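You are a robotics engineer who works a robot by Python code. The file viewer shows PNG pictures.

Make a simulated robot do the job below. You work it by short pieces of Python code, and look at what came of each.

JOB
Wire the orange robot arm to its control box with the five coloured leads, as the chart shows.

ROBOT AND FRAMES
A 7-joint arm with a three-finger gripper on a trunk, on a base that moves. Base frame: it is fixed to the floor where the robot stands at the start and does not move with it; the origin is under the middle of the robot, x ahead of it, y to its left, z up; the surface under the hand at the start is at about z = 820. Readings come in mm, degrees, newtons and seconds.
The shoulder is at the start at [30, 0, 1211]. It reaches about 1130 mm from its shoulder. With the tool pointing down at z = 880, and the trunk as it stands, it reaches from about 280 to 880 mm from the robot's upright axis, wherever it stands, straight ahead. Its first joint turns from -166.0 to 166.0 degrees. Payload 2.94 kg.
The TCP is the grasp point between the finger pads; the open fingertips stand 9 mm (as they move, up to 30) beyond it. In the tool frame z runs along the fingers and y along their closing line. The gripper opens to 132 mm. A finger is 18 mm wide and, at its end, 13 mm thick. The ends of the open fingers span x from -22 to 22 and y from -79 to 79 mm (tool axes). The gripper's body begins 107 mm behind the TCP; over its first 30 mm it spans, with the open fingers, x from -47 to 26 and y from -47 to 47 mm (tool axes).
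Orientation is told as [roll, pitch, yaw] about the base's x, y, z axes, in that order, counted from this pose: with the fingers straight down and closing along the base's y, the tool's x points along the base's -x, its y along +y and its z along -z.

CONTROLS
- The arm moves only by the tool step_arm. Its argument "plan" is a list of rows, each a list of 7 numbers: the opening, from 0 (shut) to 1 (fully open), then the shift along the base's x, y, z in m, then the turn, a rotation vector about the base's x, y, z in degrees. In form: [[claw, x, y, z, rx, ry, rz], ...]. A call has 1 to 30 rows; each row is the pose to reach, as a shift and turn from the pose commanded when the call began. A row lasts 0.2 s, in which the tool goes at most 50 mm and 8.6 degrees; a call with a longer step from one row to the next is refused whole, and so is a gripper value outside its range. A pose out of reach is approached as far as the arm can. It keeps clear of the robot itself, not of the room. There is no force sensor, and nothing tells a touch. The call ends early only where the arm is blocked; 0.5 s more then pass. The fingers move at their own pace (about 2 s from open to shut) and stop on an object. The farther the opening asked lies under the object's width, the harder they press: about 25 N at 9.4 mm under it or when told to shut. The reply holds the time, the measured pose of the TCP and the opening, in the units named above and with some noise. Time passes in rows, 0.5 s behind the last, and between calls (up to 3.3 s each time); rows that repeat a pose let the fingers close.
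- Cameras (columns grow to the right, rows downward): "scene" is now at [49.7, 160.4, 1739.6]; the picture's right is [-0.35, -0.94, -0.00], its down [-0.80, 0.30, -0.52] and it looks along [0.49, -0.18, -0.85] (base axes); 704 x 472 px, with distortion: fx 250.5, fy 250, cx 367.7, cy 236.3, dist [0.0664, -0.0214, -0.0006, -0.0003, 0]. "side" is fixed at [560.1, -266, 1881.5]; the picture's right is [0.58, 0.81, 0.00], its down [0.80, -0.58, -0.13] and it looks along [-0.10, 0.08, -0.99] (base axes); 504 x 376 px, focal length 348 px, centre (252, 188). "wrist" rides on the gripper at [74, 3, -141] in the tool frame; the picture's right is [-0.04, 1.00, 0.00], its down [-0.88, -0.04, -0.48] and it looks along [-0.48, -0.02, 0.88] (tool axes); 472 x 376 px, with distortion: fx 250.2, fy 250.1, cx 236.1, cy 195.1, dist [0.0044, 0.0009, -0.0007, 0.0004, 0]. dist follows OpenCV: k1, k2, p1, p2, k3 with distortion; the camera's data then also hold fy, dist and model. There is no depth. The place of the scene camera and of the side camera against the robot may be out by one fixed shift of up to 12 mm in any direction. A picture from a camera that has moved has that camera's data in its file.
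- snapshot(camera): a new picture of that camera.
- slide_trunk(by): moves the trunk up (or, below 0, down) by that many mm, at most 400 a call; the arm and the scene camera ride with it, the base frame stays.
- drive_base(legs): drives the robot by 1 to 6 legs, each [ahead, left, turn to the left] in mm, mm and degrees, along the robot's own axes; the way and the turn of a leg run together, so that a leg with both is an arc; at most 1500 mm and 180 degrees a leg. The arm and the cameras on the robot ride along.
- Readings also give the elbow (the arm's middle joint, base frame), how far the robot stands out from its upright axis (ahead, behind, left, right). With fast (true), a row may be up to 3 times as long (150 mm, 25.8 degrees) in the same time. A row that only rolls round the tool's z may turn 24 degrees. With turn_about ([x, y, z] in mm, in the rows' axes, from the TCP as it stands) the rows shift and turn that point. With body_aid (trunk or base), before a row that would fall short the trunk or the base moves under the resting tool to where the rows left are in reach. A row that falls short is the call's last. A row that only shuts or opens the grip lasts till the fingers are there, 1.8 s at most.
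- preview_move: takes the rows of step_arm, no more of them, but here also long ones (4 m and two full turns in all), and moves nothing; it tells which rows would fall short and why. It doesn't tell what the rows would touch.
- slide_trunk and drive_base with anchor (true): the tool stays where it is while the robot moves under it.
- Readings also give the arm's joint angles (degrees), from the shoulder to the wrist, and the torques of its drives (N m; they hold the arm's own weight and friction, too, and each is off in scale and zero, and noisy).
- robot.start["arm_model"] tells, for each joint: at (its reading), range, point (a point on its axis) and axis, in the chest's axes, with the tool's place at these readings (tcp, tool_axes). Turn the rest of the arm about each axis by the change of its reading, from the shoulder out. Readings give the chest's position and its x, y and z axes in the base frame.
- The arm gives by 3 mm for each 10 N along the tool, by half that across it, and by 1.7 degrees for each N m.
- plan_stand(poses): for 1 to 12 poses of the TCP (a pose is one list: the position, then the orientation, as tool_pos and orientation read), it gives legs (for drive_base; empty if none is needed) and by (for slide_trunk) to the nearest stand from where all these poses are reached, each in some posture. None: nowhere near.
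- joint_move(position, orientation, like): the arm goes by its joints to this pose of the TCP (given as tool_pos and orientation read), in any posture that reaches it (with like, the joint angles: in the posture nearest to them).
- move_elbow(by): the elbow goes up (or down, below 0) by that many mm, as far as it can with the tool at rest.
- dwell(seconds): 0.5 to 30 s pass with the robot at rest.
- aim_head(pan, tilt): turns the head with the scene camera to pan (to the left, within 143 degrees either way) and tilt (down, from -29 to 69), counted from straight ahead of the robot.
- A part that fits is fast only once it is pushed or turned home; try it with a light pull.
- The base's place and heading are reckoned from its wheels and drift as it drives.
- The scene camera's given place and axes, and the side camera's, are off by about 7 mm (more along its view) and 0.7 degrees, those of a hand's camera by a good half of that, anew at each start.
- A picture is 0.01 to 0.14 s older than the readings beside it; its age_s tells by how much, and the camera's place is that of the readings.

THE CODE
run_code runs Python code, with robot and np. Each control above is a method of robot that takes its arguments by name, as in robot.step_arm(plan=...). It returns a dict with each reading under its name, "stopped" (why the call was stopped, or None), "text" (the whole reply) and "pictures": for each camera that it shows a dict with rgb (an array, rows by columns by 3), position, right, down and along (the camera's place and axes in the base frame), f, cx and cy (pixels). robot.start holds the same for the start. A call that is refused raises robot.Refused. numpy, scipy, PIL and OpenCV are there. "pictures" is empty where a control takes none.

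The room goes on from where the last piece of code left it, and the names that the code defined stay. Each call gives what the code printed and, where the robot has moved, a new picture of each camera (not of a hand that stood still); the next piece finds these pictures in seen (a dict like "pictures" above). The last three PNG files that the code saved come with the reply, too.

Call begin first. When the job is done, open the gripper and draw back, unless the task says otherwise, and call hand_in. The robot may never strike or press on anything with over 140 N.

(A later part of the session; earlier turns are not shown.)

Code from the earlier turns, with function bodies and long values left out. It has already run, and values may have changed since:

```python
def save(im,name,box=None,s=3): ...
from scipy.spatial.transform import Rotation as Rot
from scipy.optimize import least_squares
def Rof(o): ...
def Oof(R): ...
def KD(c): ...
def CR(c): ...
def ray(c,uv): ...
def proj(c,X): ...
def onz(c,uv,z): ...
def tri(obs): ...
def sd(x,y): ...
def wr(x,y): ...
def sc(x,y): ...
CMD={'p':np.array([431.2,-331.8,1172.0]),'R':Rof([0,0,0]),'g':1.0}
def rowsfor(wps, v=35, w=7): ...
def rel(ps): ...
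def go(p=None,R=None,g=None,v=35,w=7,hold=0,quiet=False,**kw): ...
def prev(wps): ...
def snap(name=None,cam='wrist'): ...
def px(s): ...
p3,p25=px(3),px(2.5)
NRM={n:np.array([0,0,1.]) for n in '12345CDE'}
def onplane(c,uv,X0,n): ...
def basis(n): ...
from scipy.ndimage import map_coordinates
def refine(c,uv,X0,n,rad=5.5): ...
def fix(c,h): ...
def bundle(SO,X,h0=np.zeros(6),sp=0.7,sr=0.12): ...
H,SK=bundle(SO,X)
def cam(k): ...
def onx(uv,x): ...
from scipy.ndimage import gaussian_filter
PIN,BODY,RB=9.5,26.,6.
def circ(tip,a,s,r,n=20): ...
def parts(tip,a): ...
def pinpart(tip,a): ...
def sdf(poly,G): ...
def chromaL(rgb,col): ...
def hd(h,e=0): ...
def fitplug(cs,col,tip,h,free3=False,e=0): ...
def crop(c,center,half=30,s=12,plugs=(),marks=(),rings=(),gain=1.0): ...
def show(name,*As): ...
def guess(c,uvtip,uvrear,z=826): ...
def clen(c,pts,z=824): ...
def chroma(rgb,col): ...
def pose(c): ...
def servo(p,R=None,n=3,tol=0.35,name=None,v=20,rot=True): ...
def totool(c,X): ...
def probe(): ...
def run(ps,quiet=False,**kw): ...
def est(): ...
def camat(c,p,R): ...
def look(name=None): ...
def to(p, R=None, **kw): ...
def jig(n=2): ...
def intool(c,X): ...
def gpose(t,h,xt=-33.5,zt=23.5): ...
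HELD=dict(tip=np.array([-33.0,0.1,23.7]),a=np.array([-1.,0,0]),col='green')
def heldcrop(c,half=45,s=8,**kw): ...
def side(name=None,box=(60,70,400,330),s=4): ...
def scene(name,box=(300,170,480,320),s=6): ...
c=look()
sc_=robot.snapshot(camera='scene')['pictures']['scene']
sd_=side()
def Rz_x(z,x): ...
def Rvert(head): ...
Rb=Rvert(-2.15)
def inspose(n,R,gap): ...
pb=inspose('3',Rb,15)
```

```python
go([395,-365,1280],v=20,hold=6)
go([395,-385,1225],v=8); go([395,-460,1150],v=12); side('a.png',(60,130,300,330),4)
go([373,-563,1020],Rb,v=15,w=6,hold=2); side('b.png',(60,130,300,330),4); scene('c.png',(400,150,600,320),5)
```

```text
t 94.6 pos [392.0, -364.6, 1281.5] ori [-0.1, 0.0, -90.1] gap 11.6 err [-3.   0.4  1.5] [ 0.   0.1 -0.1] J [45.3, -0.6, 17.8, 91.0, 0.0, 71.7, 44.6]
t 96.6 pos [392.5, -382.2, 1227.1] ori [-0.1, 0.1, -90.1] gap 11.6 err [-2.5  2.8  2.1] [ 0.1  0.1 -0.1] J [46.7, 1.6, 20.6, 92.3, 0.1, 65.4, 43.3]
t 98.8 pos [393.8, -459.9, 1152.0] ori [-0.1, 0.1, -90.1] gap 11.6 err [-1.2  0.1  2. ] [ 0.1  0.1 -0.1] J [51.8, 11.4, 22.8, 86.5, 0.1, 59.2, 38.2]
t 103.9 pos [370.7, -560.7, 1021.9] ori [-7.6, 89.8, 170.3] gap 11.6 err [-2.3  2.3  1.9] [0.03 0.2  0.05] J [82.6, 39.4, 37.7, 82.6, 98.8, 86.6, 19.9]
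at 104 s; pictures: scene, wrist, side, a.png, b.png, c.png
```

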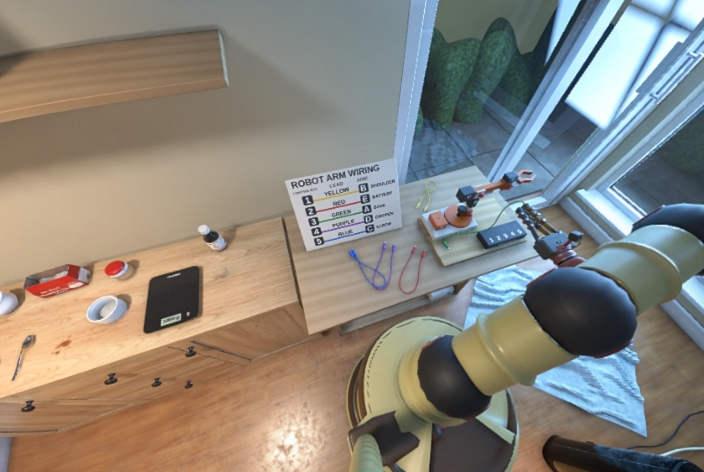

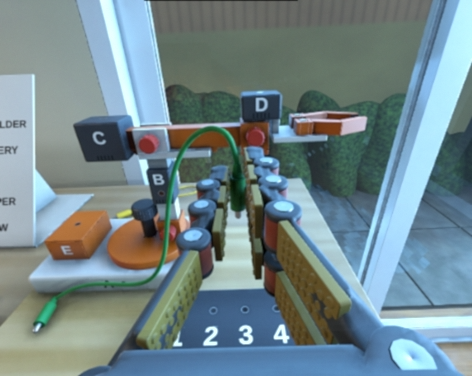

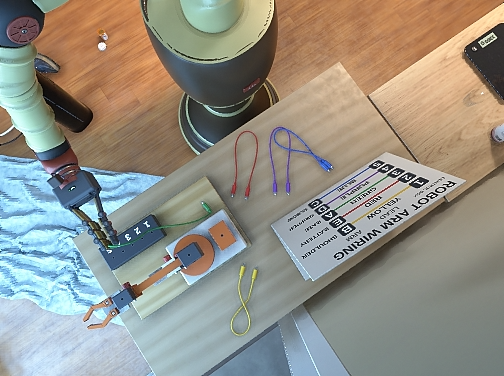

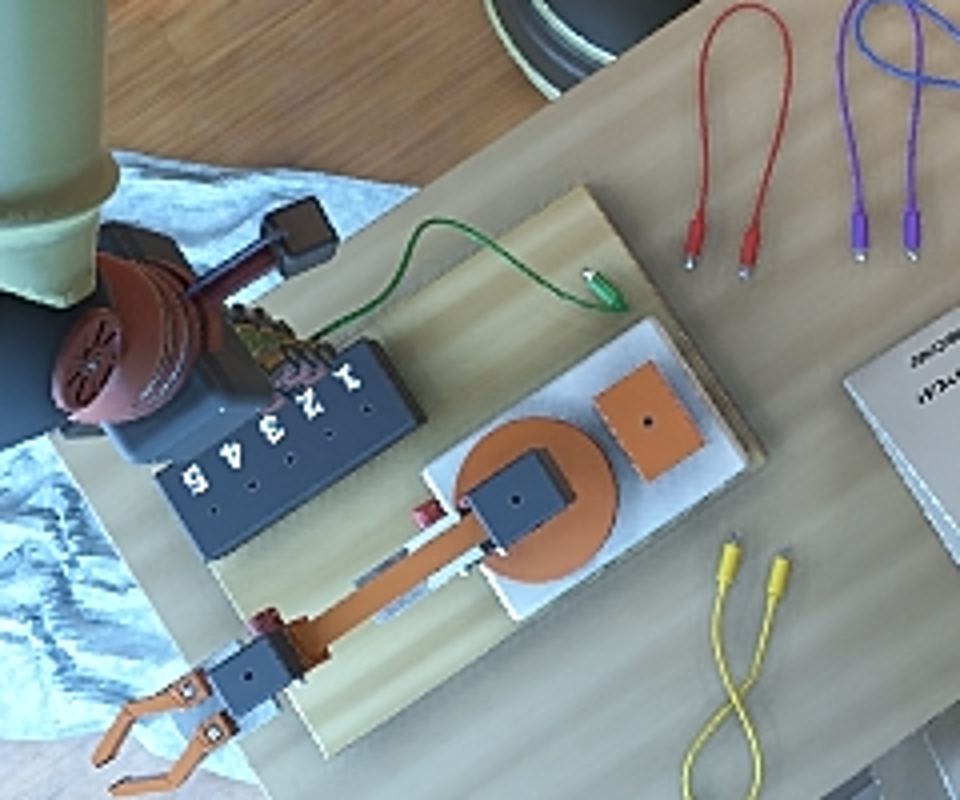

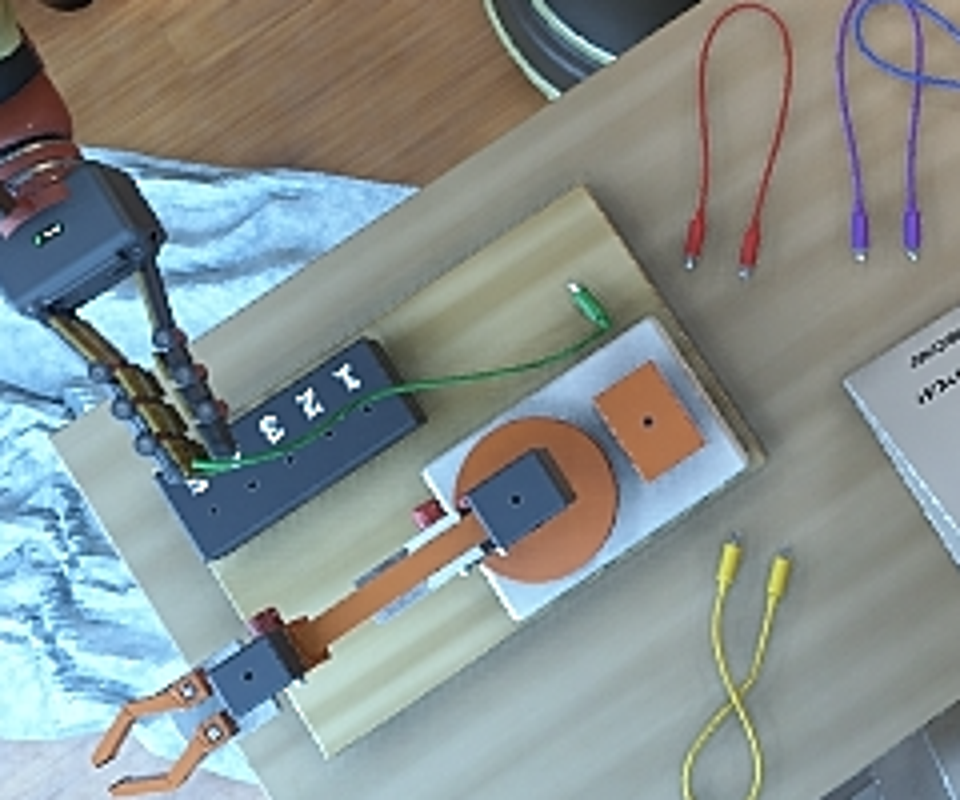

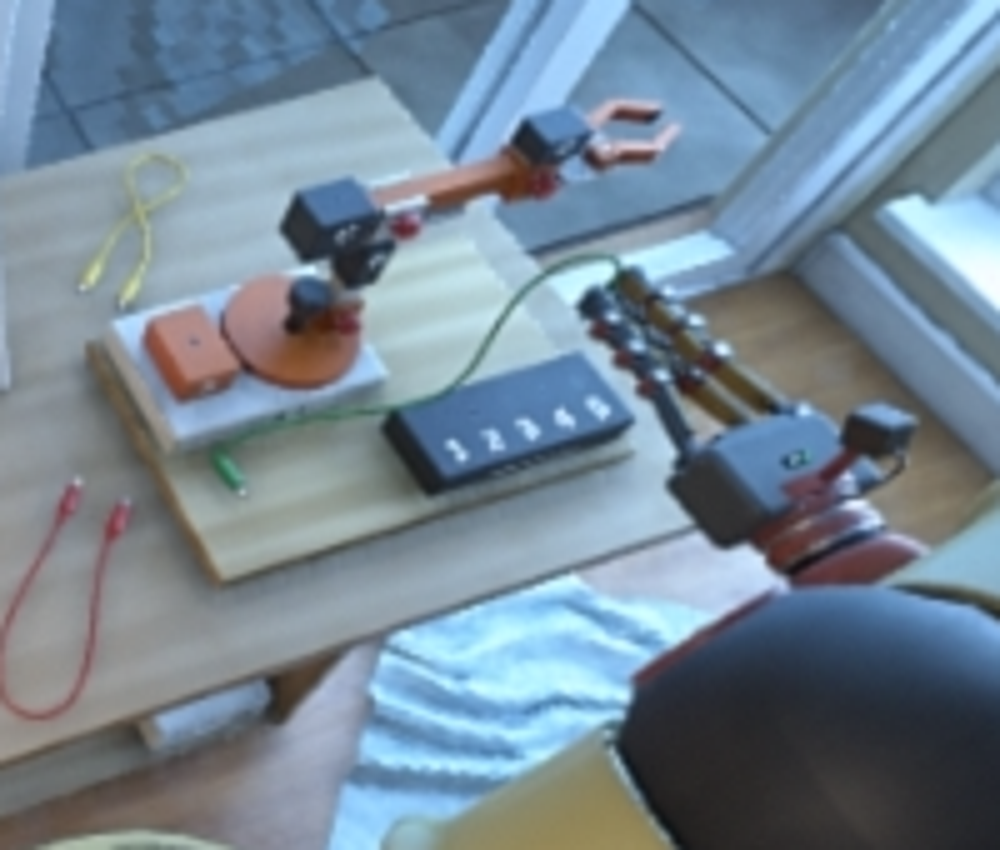

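```python
import warnings; warnings.filterwarnings('ignore')
def tipw(c): return c['P']+c['Rt']@HELD['tip']
def inscrop(c,n,half=30,s=14,gain=1.3,ov=True):
    tip=tipw(c); a=c['Rt']@HELD['a']; ctr=(proj(c,tip)+proj(c,SK[n]))/2
    return crop(c,ctr,half=half,s=s,plugs=[(tip,a)] if ov else [],rings=[(SK[n],NRM[n])] if ov else [],gain=gain)
look(); to(inspose('3',Rb,40),Rb,v=20); look(); to(inspose('3',Rb,15),Rb,v=10); look(); jig(1); c=look('i1')
print(tipw(c)-SK['3'],Rot.from_matrix(c['Rt']@Rb.T).as_rotvec(degrees=True))
show('a.png',inscrop(c,'3',s=12),inscrop(c,'3',s=12,ov=False))
```

```text
[-1.41  0.43 14.41] [ 0.05  0.17 -0.16]
at 111 s; pictures: scene, wrist, side, a.png
```

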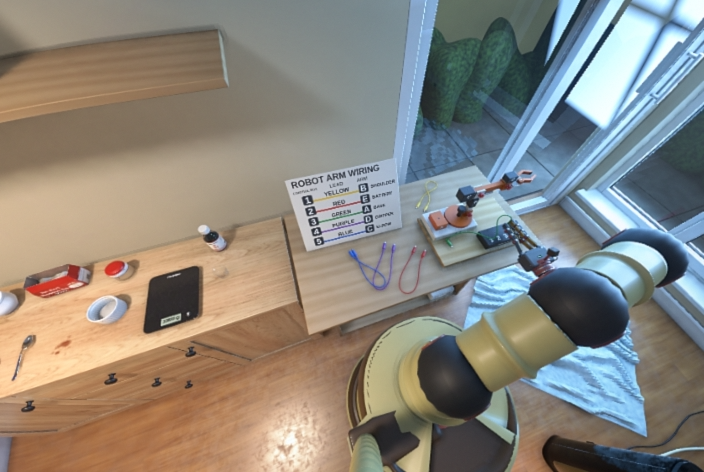

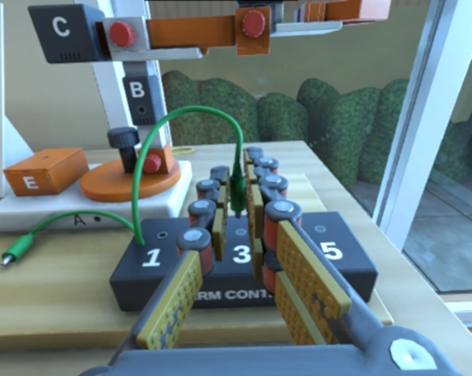

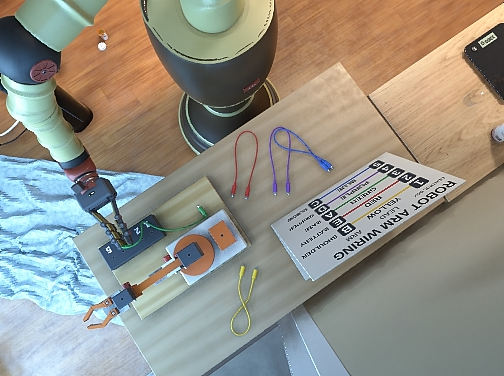

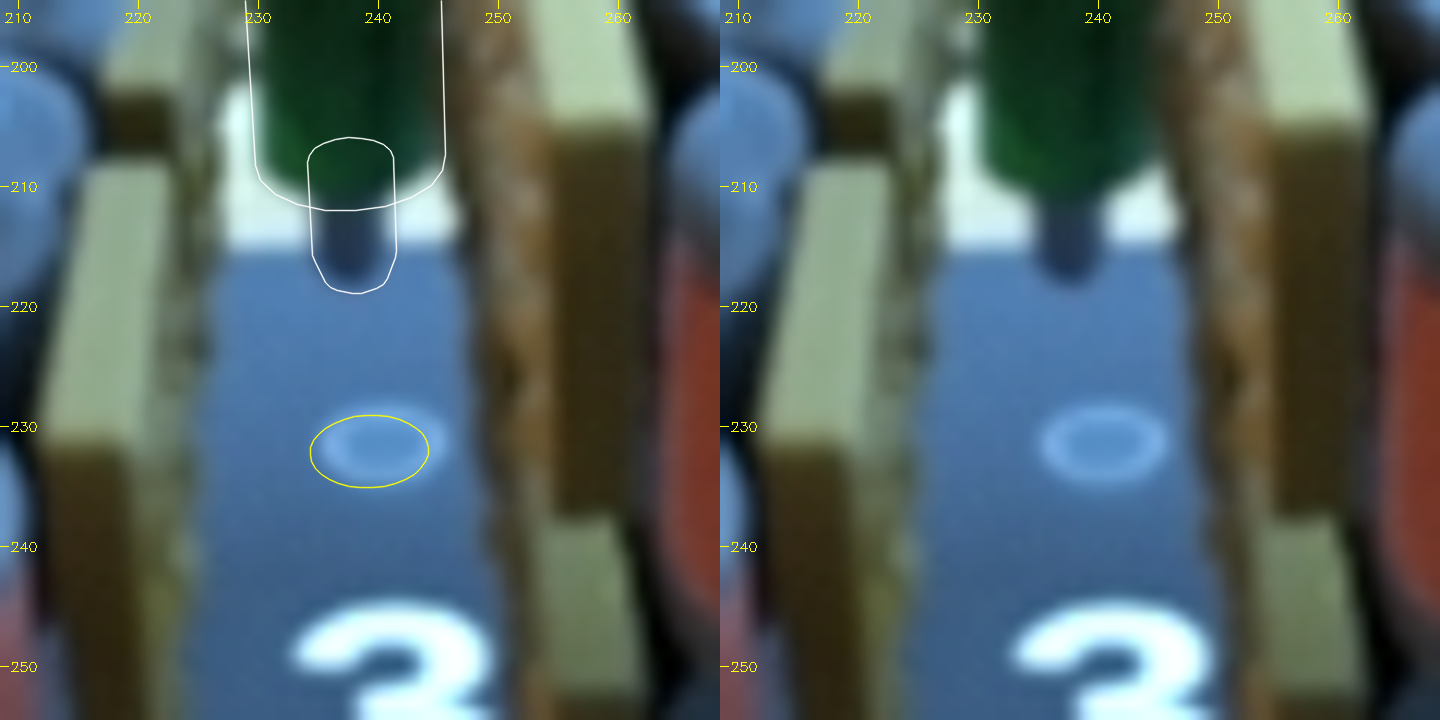

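```python
def findsock(c,n,rng=3.0):
    # search the point-symmetric centre near the prediction, by ring correlation first
    G=gaussian_filter(c['rgb'].astype(float).mean(2),0.3); a,b=basis(NRM[n]); u0=proj(c,SK[n])
    th=np.linspace(0,2*np.pi,24,endpoint=False); rr=np.arange(0.5,5.6,0.5)
    d=(proj(c,(SK[n]+rr[:,None,None]*(np.cos(th)[None,:,None]*a+np.sin(th)[None,:,None]*b)).reshape(-1,3))-u0)
    best=(-1,None)
    for du in np.arange(-rng,rng+.01,.25):
        for dv in np.arange(-rng,rng+.01,.25):
            v=map_coordinates(G,[u0[1]+dv+d[:,1],u0[0]+du+d[:,0]],order=1).reshape(len(rr),24)
            s=v.mean(1).var()/(v.var()+1e-6)
            if s>best[0]: best=(s,u0+[du,dv])
    u=refine(c,best[1],SK[n],NRM[n],5.2); return u,best[0]
def vis(c,names,main=None,man={},pr=True):
    ob={}
    for n in names:
        u,s=(np.array(man[n]),1) if n in man else findsock(c,n)
        if pr: print('  sock',n,u,'pred',proj(c,SK[n]),'q %.2f'%s)
        if s>0.45: ob[n]=u
    def mk(x): return camat(c,c['P']+x[:3],Rot.from_rotvec(x[3:],degrees=True).as_matrix()@c['Rt'])
    def res(x):
        d=mk(x); return np.concatenate([(proj(d,SK[n])-u)/(0.15 if n==main else 0.5) for n,u in ob.items()]+[x[:3]/0.7,x[3:]/0.15])
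    x=least_squares(res,np.zeros(6)).x; d=mk(x)
    if pr: print('  corr',x)
    return d
def align(n,gap,names=None,man={},rng=3,**kw):
    c=look(); d=vis(c,names or [n],n,man); e=SK[n]+NRM[n]*gap-tipw(d); print('tip-sock',tipw(d)-SK[n],'move',e)
    go(CMD['p']+e,v=kw.get('v',6),hold=2,quiet=True); return d
HELD['tip']=np.array([-32.6,-0.25,23.7])
align('3',8,['3','1','5','A','B']); align('3',3,['3','1','5','A','B'])
c=look(); d=vis(c,['1','5','A','B']); print(tipw(d)-SK['3'])
show('a.png',inscrop(d,'3',half=20,s=18),inscrop(d,'3',half=20,s=18,ov=False))
```

```text
sock 3 [240.54 231.37] pred [239.28 232.08] q 0.92
  sock 1 [162.06 234.39] pred [160.74 235.15] q 0.95
  sock 5 [319.71 228.33] pred [318.72 229.19] q 0.89
  sock A [ 96.86 218.58] pred [ 95.82 219.49] q 0.98
  sock B [141.07 109.24] pred [140.19 109.76] q 0.99
  corr [-0.33  0.99 -0.35  0.01  0.05  0.02]
tip-sock [-1.75  1.78 14.44] move [ 1.75 -1.78 -6.44]
  sock 3 [238.2  226.55] pred [236.83 227.81] q 0.93
  sock 1 [158.04 229.65] pred [156.4  230.95] q 0.94
  sock 5 [318.94 223.5 ] pred [318.18 224.86] q 0.90
  sock A [ 92.63 214.76] pred [ 91.22 215.93] q 0.98
  sock B [137.58 103.47] pred [136.39 104.03] q 0.98
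  corr [-0.87  1.07 -0.47  0.03  0.04  0.02]
tip-sock [-0.14  0.03  8.38] move [ 0.14 -0.03 -5.38]
  sock 1 [157.67 223.87] pred [155.62 225.59] q 0.87
  sock 5 [320.42 217.61] pred [319.21 219.36] q 0.89
  sock A [ 91.87 210.26] pred [ 90.07 211.72] q 0.98
  sock B [137.05  97.83] pred [135.59  98.75] q 0.98
  corr [-1.    1.14 -0.66  0.04  0.05  0.08]
[-0.54  0.43  3.18]
at 112 s; pictures: scene, wrist, side, a.png
```

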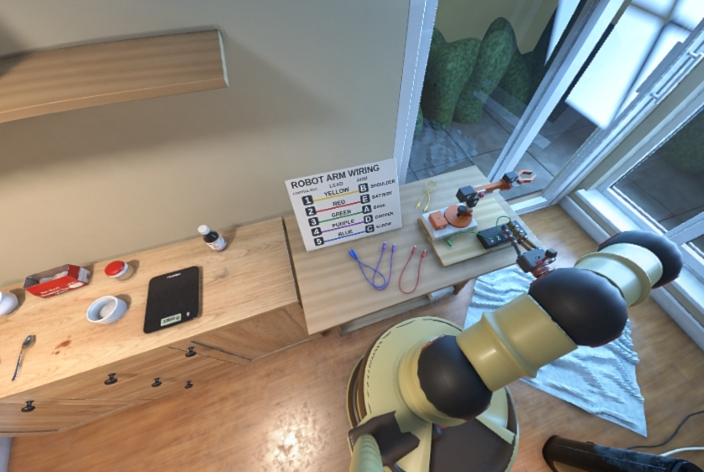

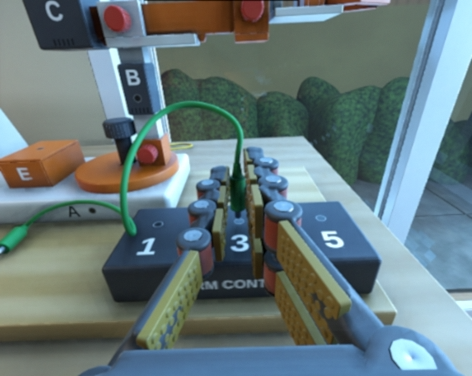

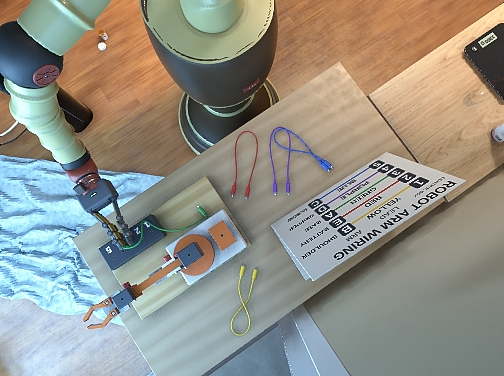

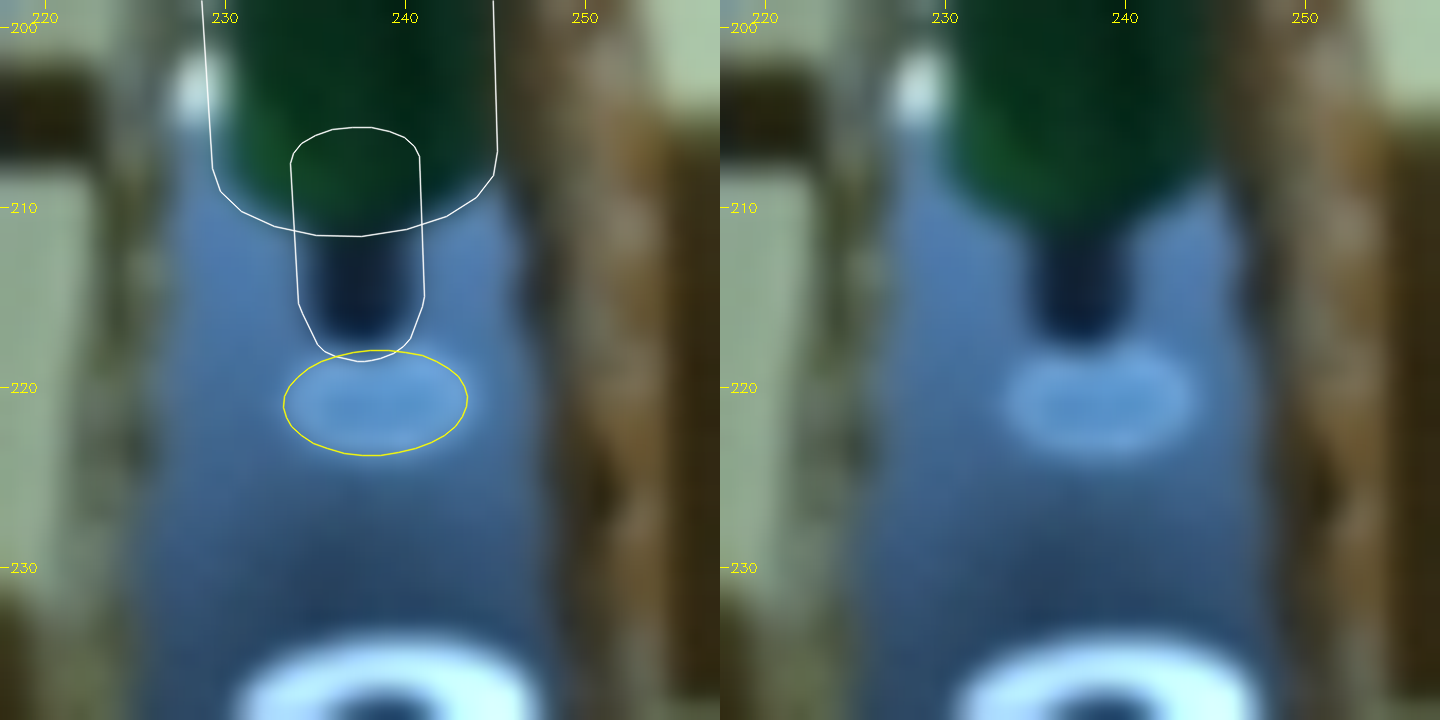

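```python
def push(n,steps,names,lat=(0,0,0),ims=None):
    out=[]
    for i,s in enumerate(steps):
        r=go(CMD['p']-NRM[n]*s+(np.array(lat) if i==0 else 0),v=2,hold=2,quiet=True)
        c=look(); d=vis(c,names,pr=False)
        print('step',s,'cmd',CMD['p'],'tip-sock',tipw(d)-SK[n],'rot',Rot.from_matrix(d['Rt']@CMD['R'].T).as_rotvec(degrees=True),'T',r['joint torques'],'gap',r['finger_gap'])
        out.append(d)
    return out
ds=push('3',[1.5,3,3],['1','5','A','B'],lat=(0.4,-0.5,0))
show('a.png',*[crop(d,(238,205),half=25,s=10,plugs=[(tipw(d),d['Rt']@HELD['a'])],rings=[(SK['3'],NRM['3'])],gain=1.4) for d in ds])
```

```text
step 1.5 cmd [ 376.11 -566.31  906.15] tip-sock [-0.03 -0.07  1.95] rot [ 0.09  0.18 -0.11] T [-1.01, -35.22, -20.41, -6.92, 0.85, 2.53, -0.34] gap 11.6
step 3 cmd [ 376.11 -566.31  903.15] tip-sock [ 0.19 -0.4  -0.63] rot [ 0.09  0.14 -0.14] T [1.11, -34.78, -20.02, -6.89, 0.84, 2.32, -0.25] gap 11.6
step 3 cmd [ 376.11 -566.31  900.15] tip-sock [ 0.1  -0.37 -3.36] rot [ 0.06  0.04 -0.15] T [0.0, -32.66, -18.64, -6.03, 0.31, 1.03, -0.27] gap 11.6
at 115 s; pictures: scene, wrist, side, a.png
```

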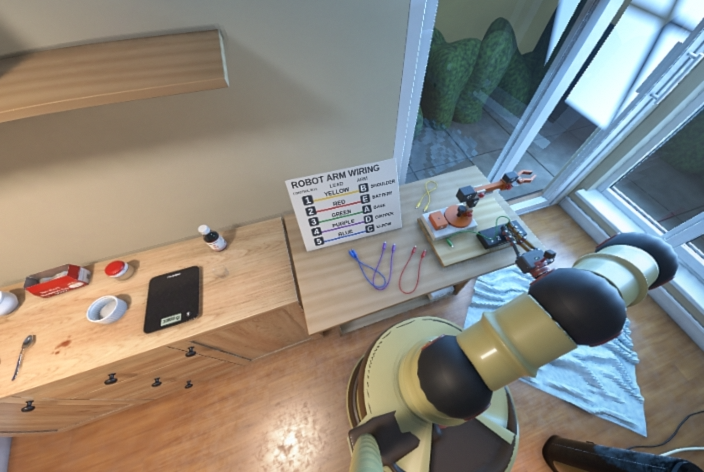

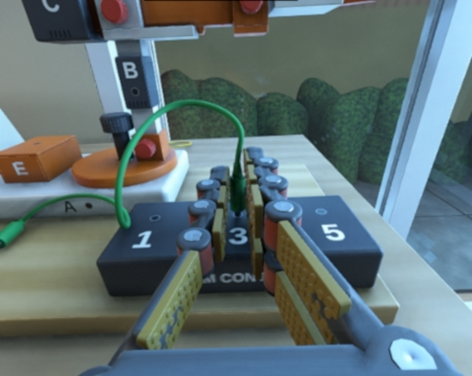

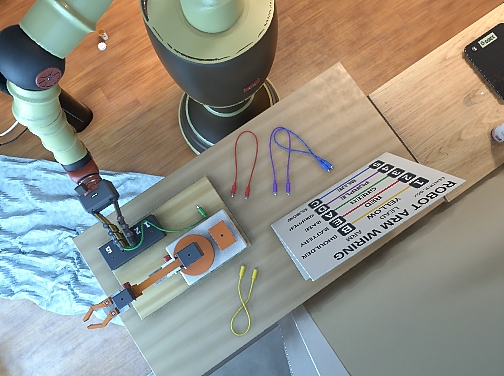

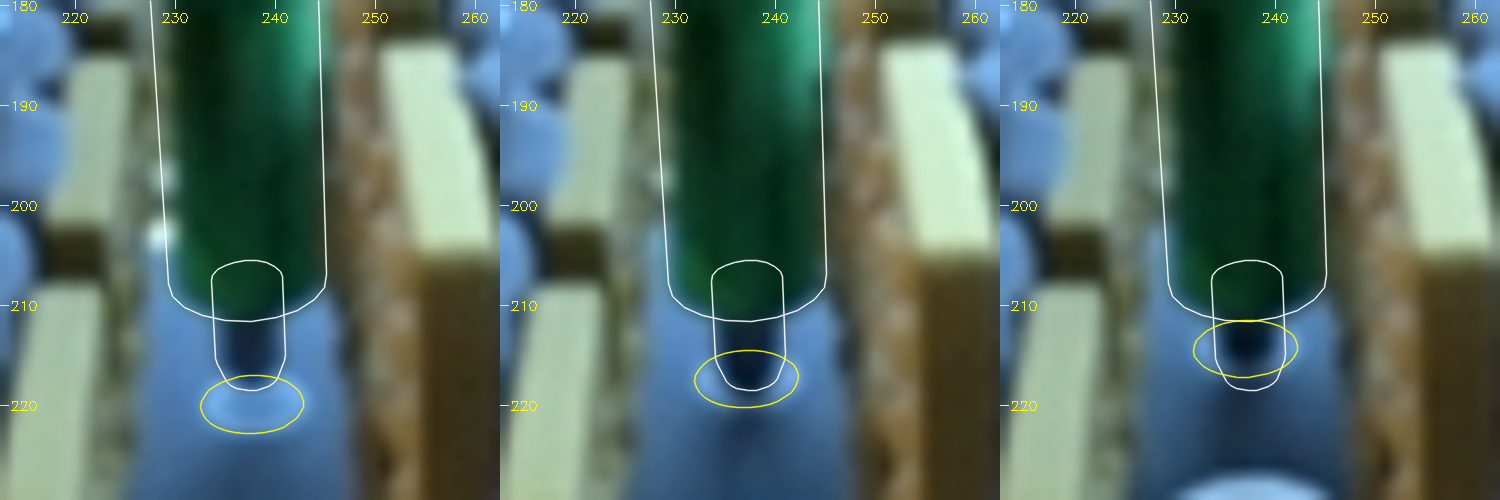

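```python
ds=push('3',[3,2,1.5],['1','5','A','B'])
show('a.png',*[crop(d,(238,195),half=31,s=8,plugs=[(tipw(d),d['Rt']@HELD['a'])],rings=[(SK['3'],NRM['3'])],gain=1.4) for d in ds])
```

```text
step 3 cmd [ 376.11 -566.31  897.15] tip-sock [ 0.16 -0.28 -4.81] rot [ 0.12 -0.1  -0.06] T [0.1, -30.83, -18.36, -7.08, 0.9, -0.23, -0.35] gap 11.6
step 2 cmd [ 376.11 -566.31  895.15] tip-sock [ 0.2  -0.41 -7.6 ] rot [ 0.12 -0.08 -0.08] T [-0.11, -32.17, -18.0, -5.96, 0.82, 0.57, -0.33] gap 11.6
step 1.5 cmd [ 376.11 -566.31  893.65] tip-sock [ 0.32 -0.35 -8.32] rot [ 0.15 -0.15 -0.02] T [0.89, -31.15, -19.03, -6.41, 1.04, 0.01, -0.39] gap 11.3
at 118 s; pictures: scene, wrist, side, a.png
```

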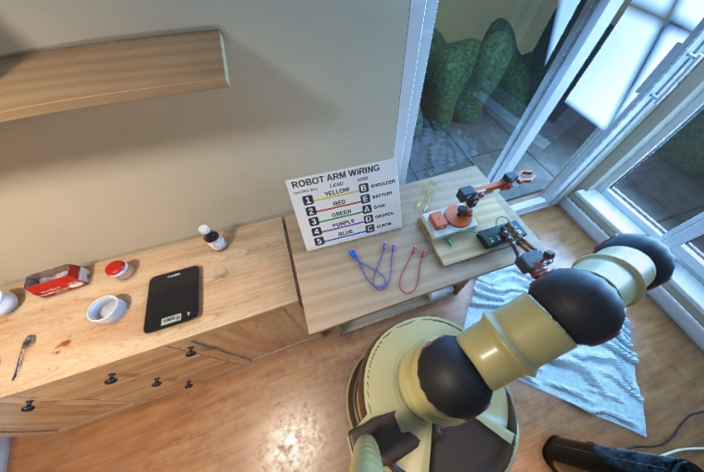

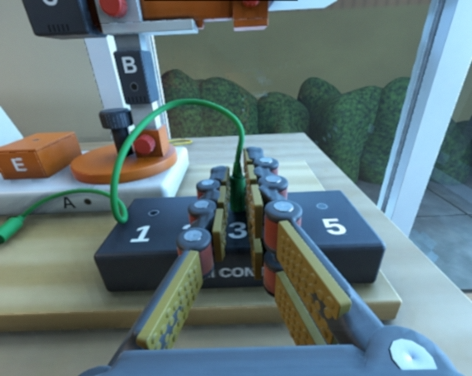

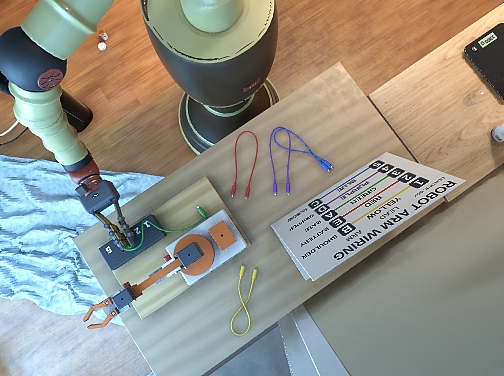

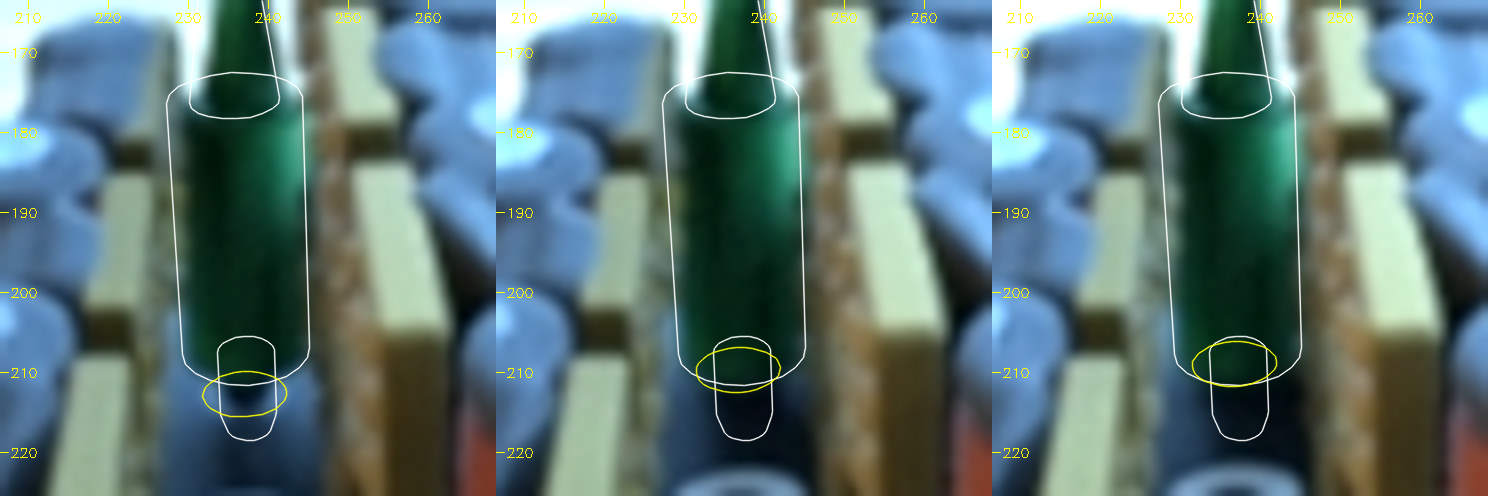

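```python
ds=push('3',[1.5,1.5],['1','5','A','B'])
show('a.png',*[crop(d,(238,195),half=31,s=10,plugs=[(tipw(d),d['Rt']@HELD['a'])],rings=[(SK['3'],NRM['3'])],gain=1.6) for d in ds])
```

```text
step 1.5 cmd [ 376.11 -566.31  892.15] tip-sock [ 0.27 -0.3  -9.14] rot [ 0.13 -0.29  0.02] T [1.54, -29.64, -17.49, -6.4, 0.94, -0.67, -0.34] gap 11.3
step 1.5 cmd [ 376.11 -566.31  890.65] tip-sock [ 0.32 -0.27 -9.28] rot [ 0.15 -0.44  0.07] T [1.79, -27.81, -16.98, -6.55, 1.1, -1.76, -0.3] gap 11.3
at 119 s; pictures: scene, wrist, side, a.png
```

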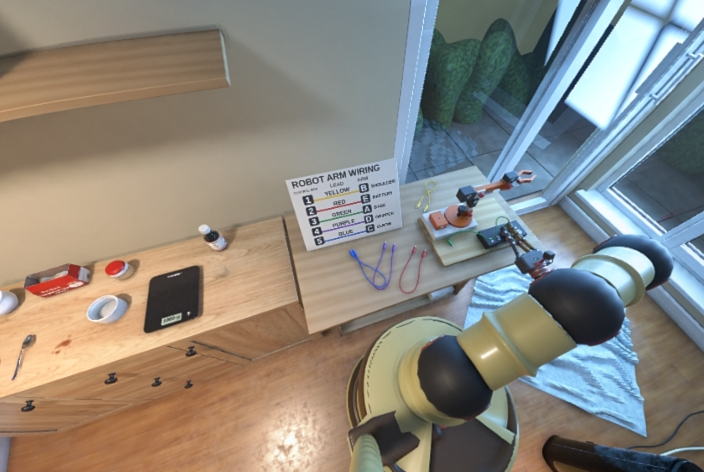

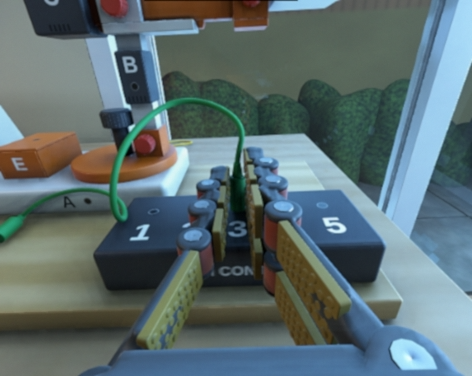

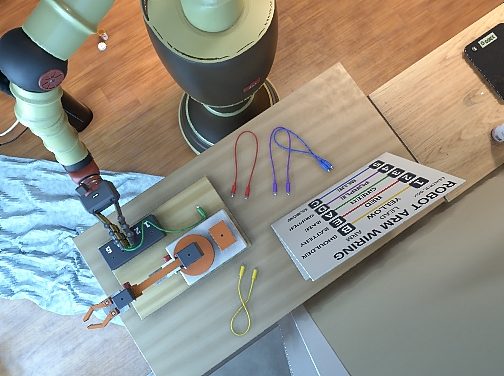

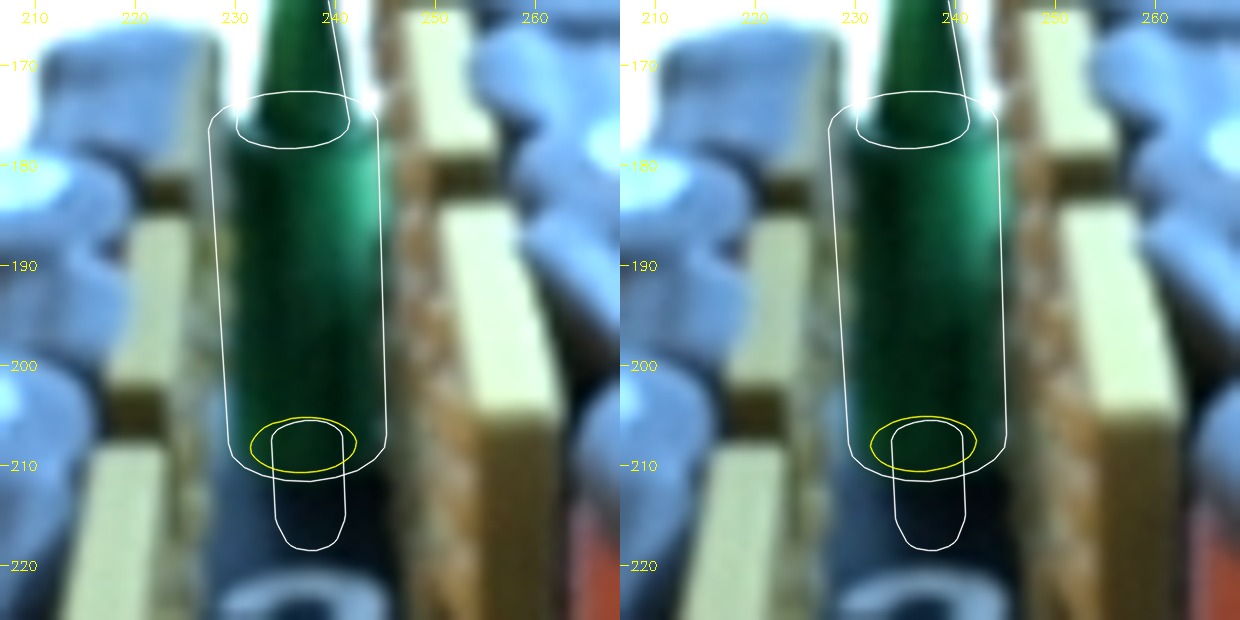

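```python
ds=push('3',[-4.5,-1,-1,5,-3.2],['1','5','A','B'])
go(g=0.16,hold=2); d1=vis(look(),['1','5','A','B'],pr=False)
go(CMD['p']+[0,0,2],quiet=True); go(CMD['p']-hd(-2.15)*35,v=8,hold=2); d2=vis(look(),['1','5','A','B'],pr=False)
seat=lambda n:(SK[n]-NRM[n]*PIN,-NRM[n])
show('a.png',*[crop(d,proj(d,SK['3']+[0,0,12]),half=31,s=10,plugs=[seat('3')],gain=1.6) for d in (d1,d2)])
```

```text
step -4.5 cmd [ 376.11 -566.31  895.15] tip-sock [-0.14 -0.33 -8.8 ] rot [ 0.09 -0.21 -0.01] T [1.37, -32.54, -18.89, -6.12, 1.1, 0.17, -0.43] gap 11.3
step -1 cmd [ 376.11 -566.31  896.15] tip-sock [-0.17 -0.27 -8.83] rot [ 0.08 -0.14 -0.04] T [1.35, -34.42, -19.44, -6.28, 1.05, 1.15, -0.39] gap 11.3
step -1 cmd [ 376.11 -566.31  897.15] tip-sock [-0.25 -0.49 -8.42] rot [-0.02 -0.01 -0.02] T [0.55, -36.55, -21.34, -7.01, 1.34, 2.07, -0.34] gap 11.3
step 5 cmd [ 376.11 -566.31  892.15] tip-sock [ 0.23 -0.18 -9.44] rot [ 0.1  -0.39  0.04] T [0.96, -28.23, -16.83, -5.98, 0.86, -1.34, -0.41] gap 11.3
step -3.2 cmd [ 376.11 -566.31  895.35] tip-sock [ 0.02 -0.24 -9.13] rot [ 0.07 -0.16 -0.04] T [0.21, -34.2, -19.98, -6.84, 1.14, 1.26, -0.29] gap 11.3
t 124.9 pos [373.6, -562.7, 896.7] ori [-103.3, 89.9, 74.4] gap 21.2 err [-2.51  3.61  1.35] [ 0.1  -0.03 -0.15] J [82.2, 55.4, 38.2, 71.0, 99.7, 87.5, 15.0]
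t 126.9 pos [337.7, -562.7, 900.1] ori [-109.6, 89.9, 68.1] gap 21.2 err [-3.44  2.3   2.75] [ 0.09 -0.04 -0.15] J [85.9, 54.7, 38.6, 71.8, 96.1, 88.5, 14.6]
at 127 s; pictures: scene, wrist, side, a.png
```

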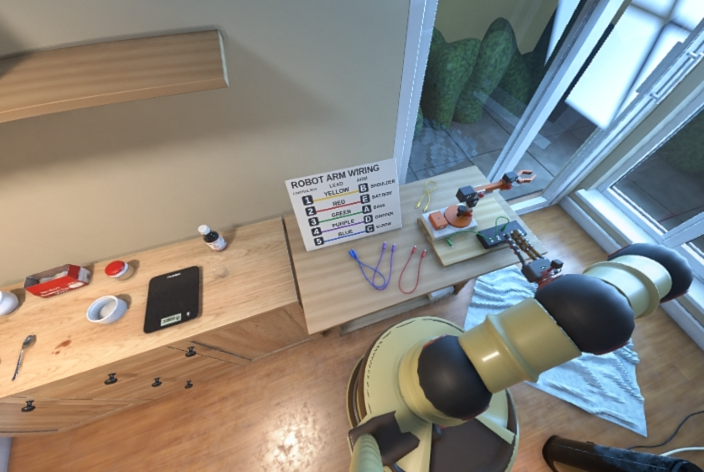

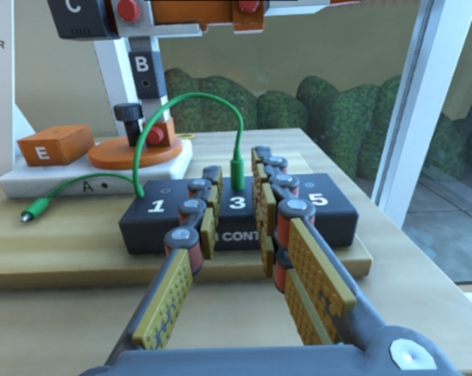

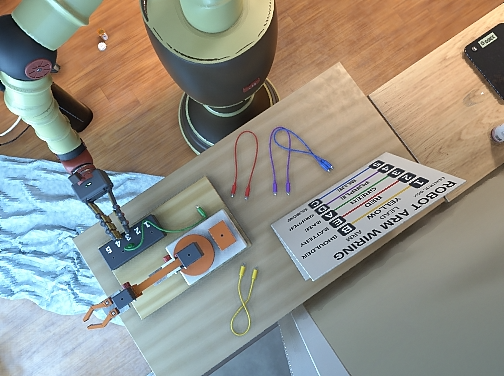

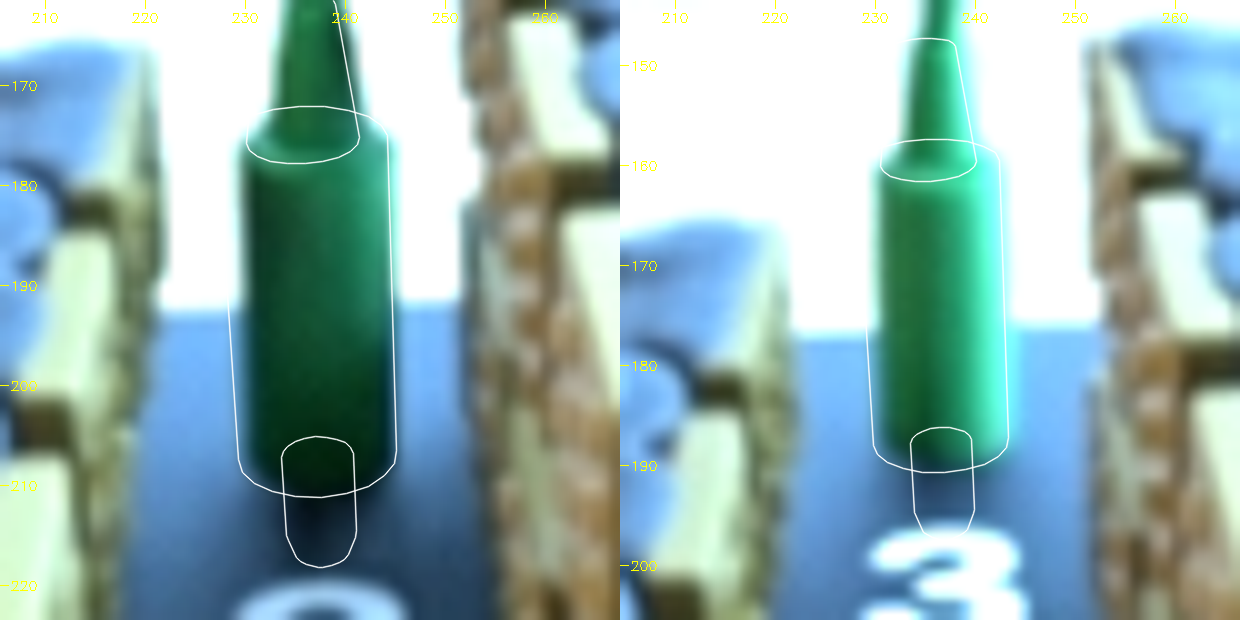

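```python
ZB=839.0
t,h=guess(d2,(24,219),(46,202),ZB+6); print(t,h)
go([320,-540,1030],v=25)
hh=h-360 if h>0 else h
prev([([400,-340,1030],[0,0,hh])])
go([410,-350,1030],[0,0,hh],v=25); go([410,-335,930],v=25,g=0.23,hold=2); c=look('g8')
save(c,'a.png',None,3)
```

```text
[ 410.74 -356.37  845.  ] 178.75650506806494
t 128.6 pos [318.7, -537.2, 1033.1] ori [-47.5, 89.8, 130.0] gap 21.2 err [-1.3  2.8  3.1] [ 0.15  0.13 -0.35] J [87.8, 35.6, 39.6, 86.9, 94.3, 88.6, 17.8]
every row is in reach
t 131.6 pos [409.9, -348.1, 1032.1] ori [0.2, -0.2, 178.7] gap 21.2 err [-0.1  1.9  2.1] [-0.2   0.2  -0.06] J [42.7, 20.3, 8.3, 113.1, -0.4, 38.0, 139.0]
t 133.3 pos [408.1, -332.3, 933.6] ori [-0.1, -0.1, 178.7] gap 29.9 err [-1.9  2.7  3.6] [ 0.1   0.1  -0.06] J [41.2, 27.0, 14.1, 112.8, 0.2, 26.1, 139.9]
at 133 s; pictures: scene, wrist, side, a.png
```

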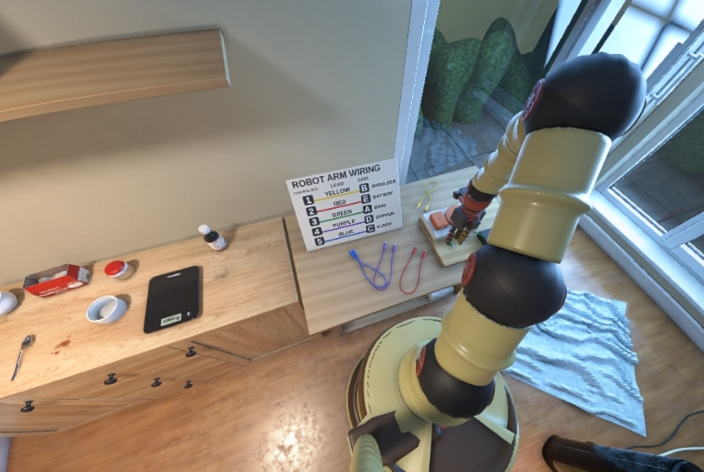

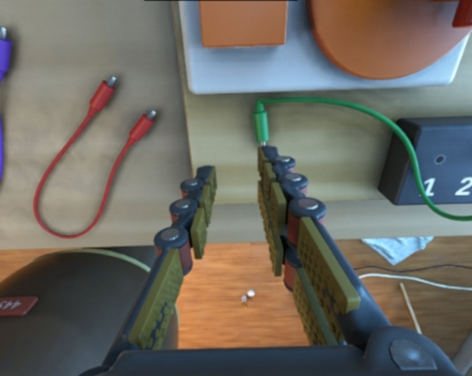

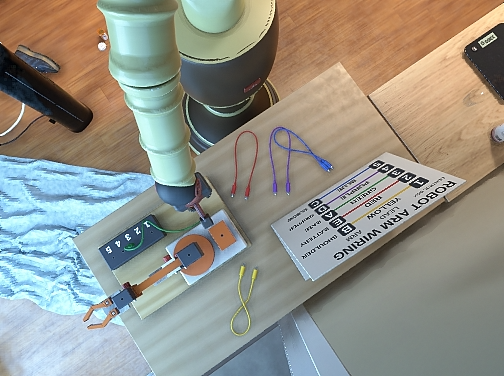

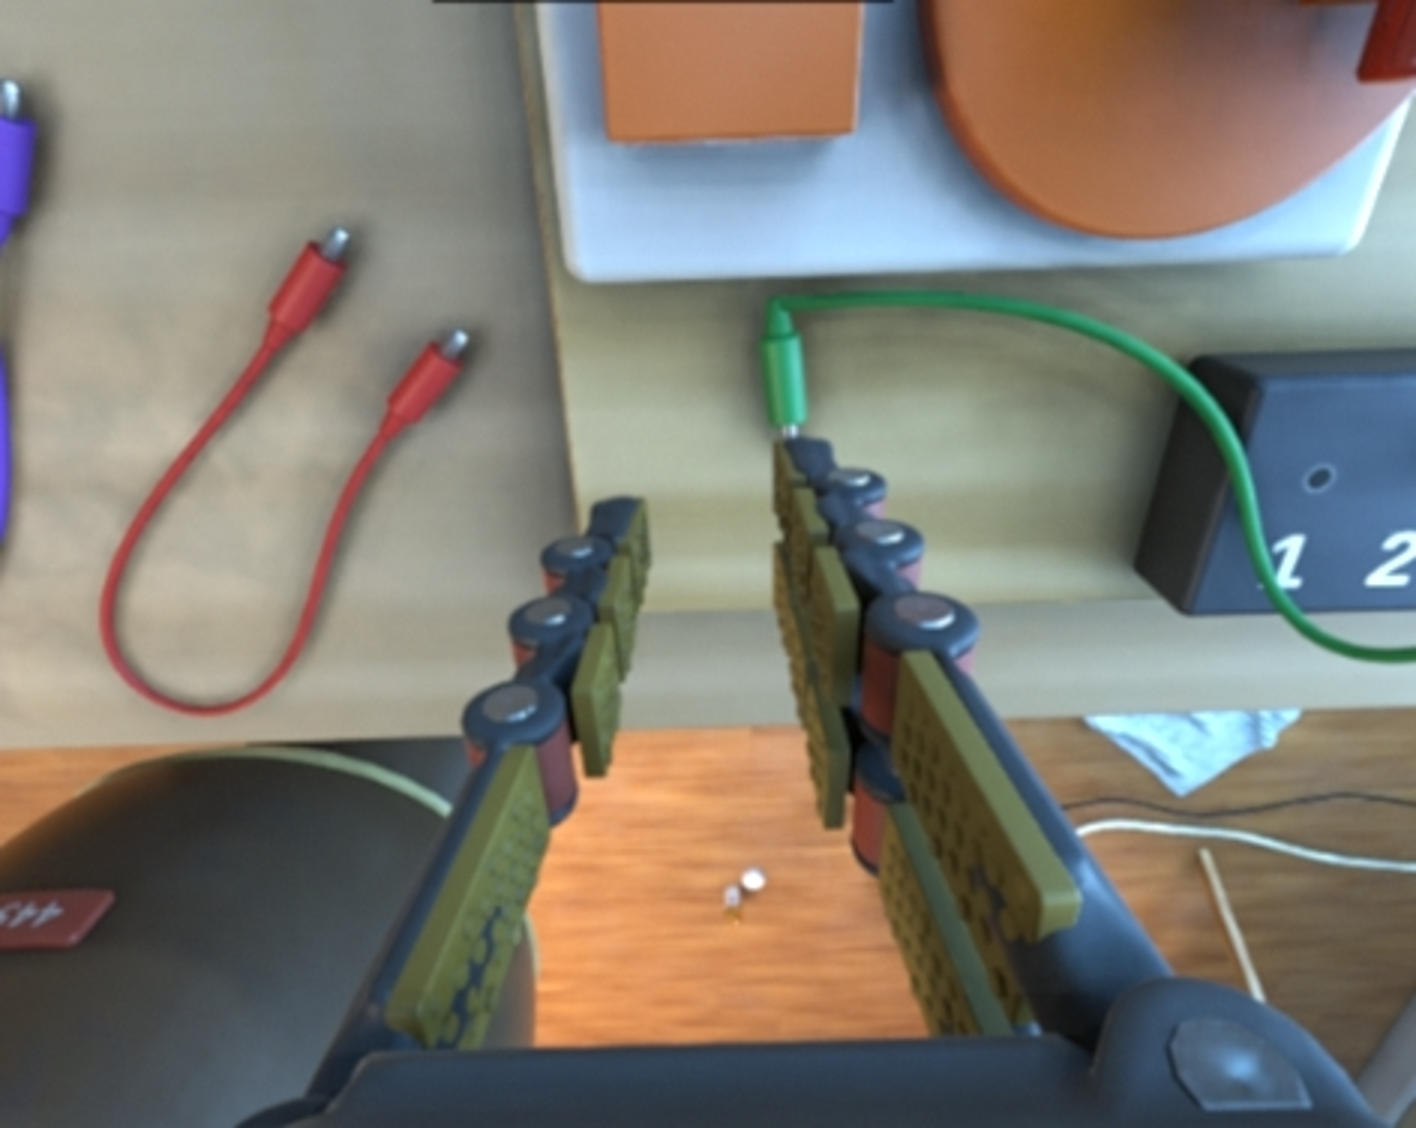

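```python
ZB=838.3
t,h=guess(c,p3(792,443),p3(781,338),ZB+6); print(t,h)
h=h-360 if h>0 else h
pg,Rg=gpose(t,h,xt=-16); to(pg+[0,0,30],Rg,v=12); c=look('g9'); t,h,_=fitplug([c],'green',t,h)
pg,Rg=gpose(t,h,xt=-16); to(pg+[0,0,12],Rg,v=8); c=look('g10'); t,h,_=fitplug([c],'green',t,h)
print(intool(c,t)); fitplug([c,d2],'green',t,h,True)
show('a.png',crop(c,proj(c,t-20*hd(h)),half=50,s=9,plugs=[(t,hd(h))]))
```

```text
[ 409.7  -358.34  844.3 ] -174.80790348202024
fit green [ 408.18 -355.98  844.3 ] head -175.8  rms 0.58
fit green [ 407.55 -355.33  844.3 ] head -175.8  rms 0.55
[-16.29   0.19  36.13]
fit green [ 408.63 -355.7   845.82] head -175.3 elev 1.2 rms 0.52
at 136 s; pictures: scene, wrist, side, a.png
```

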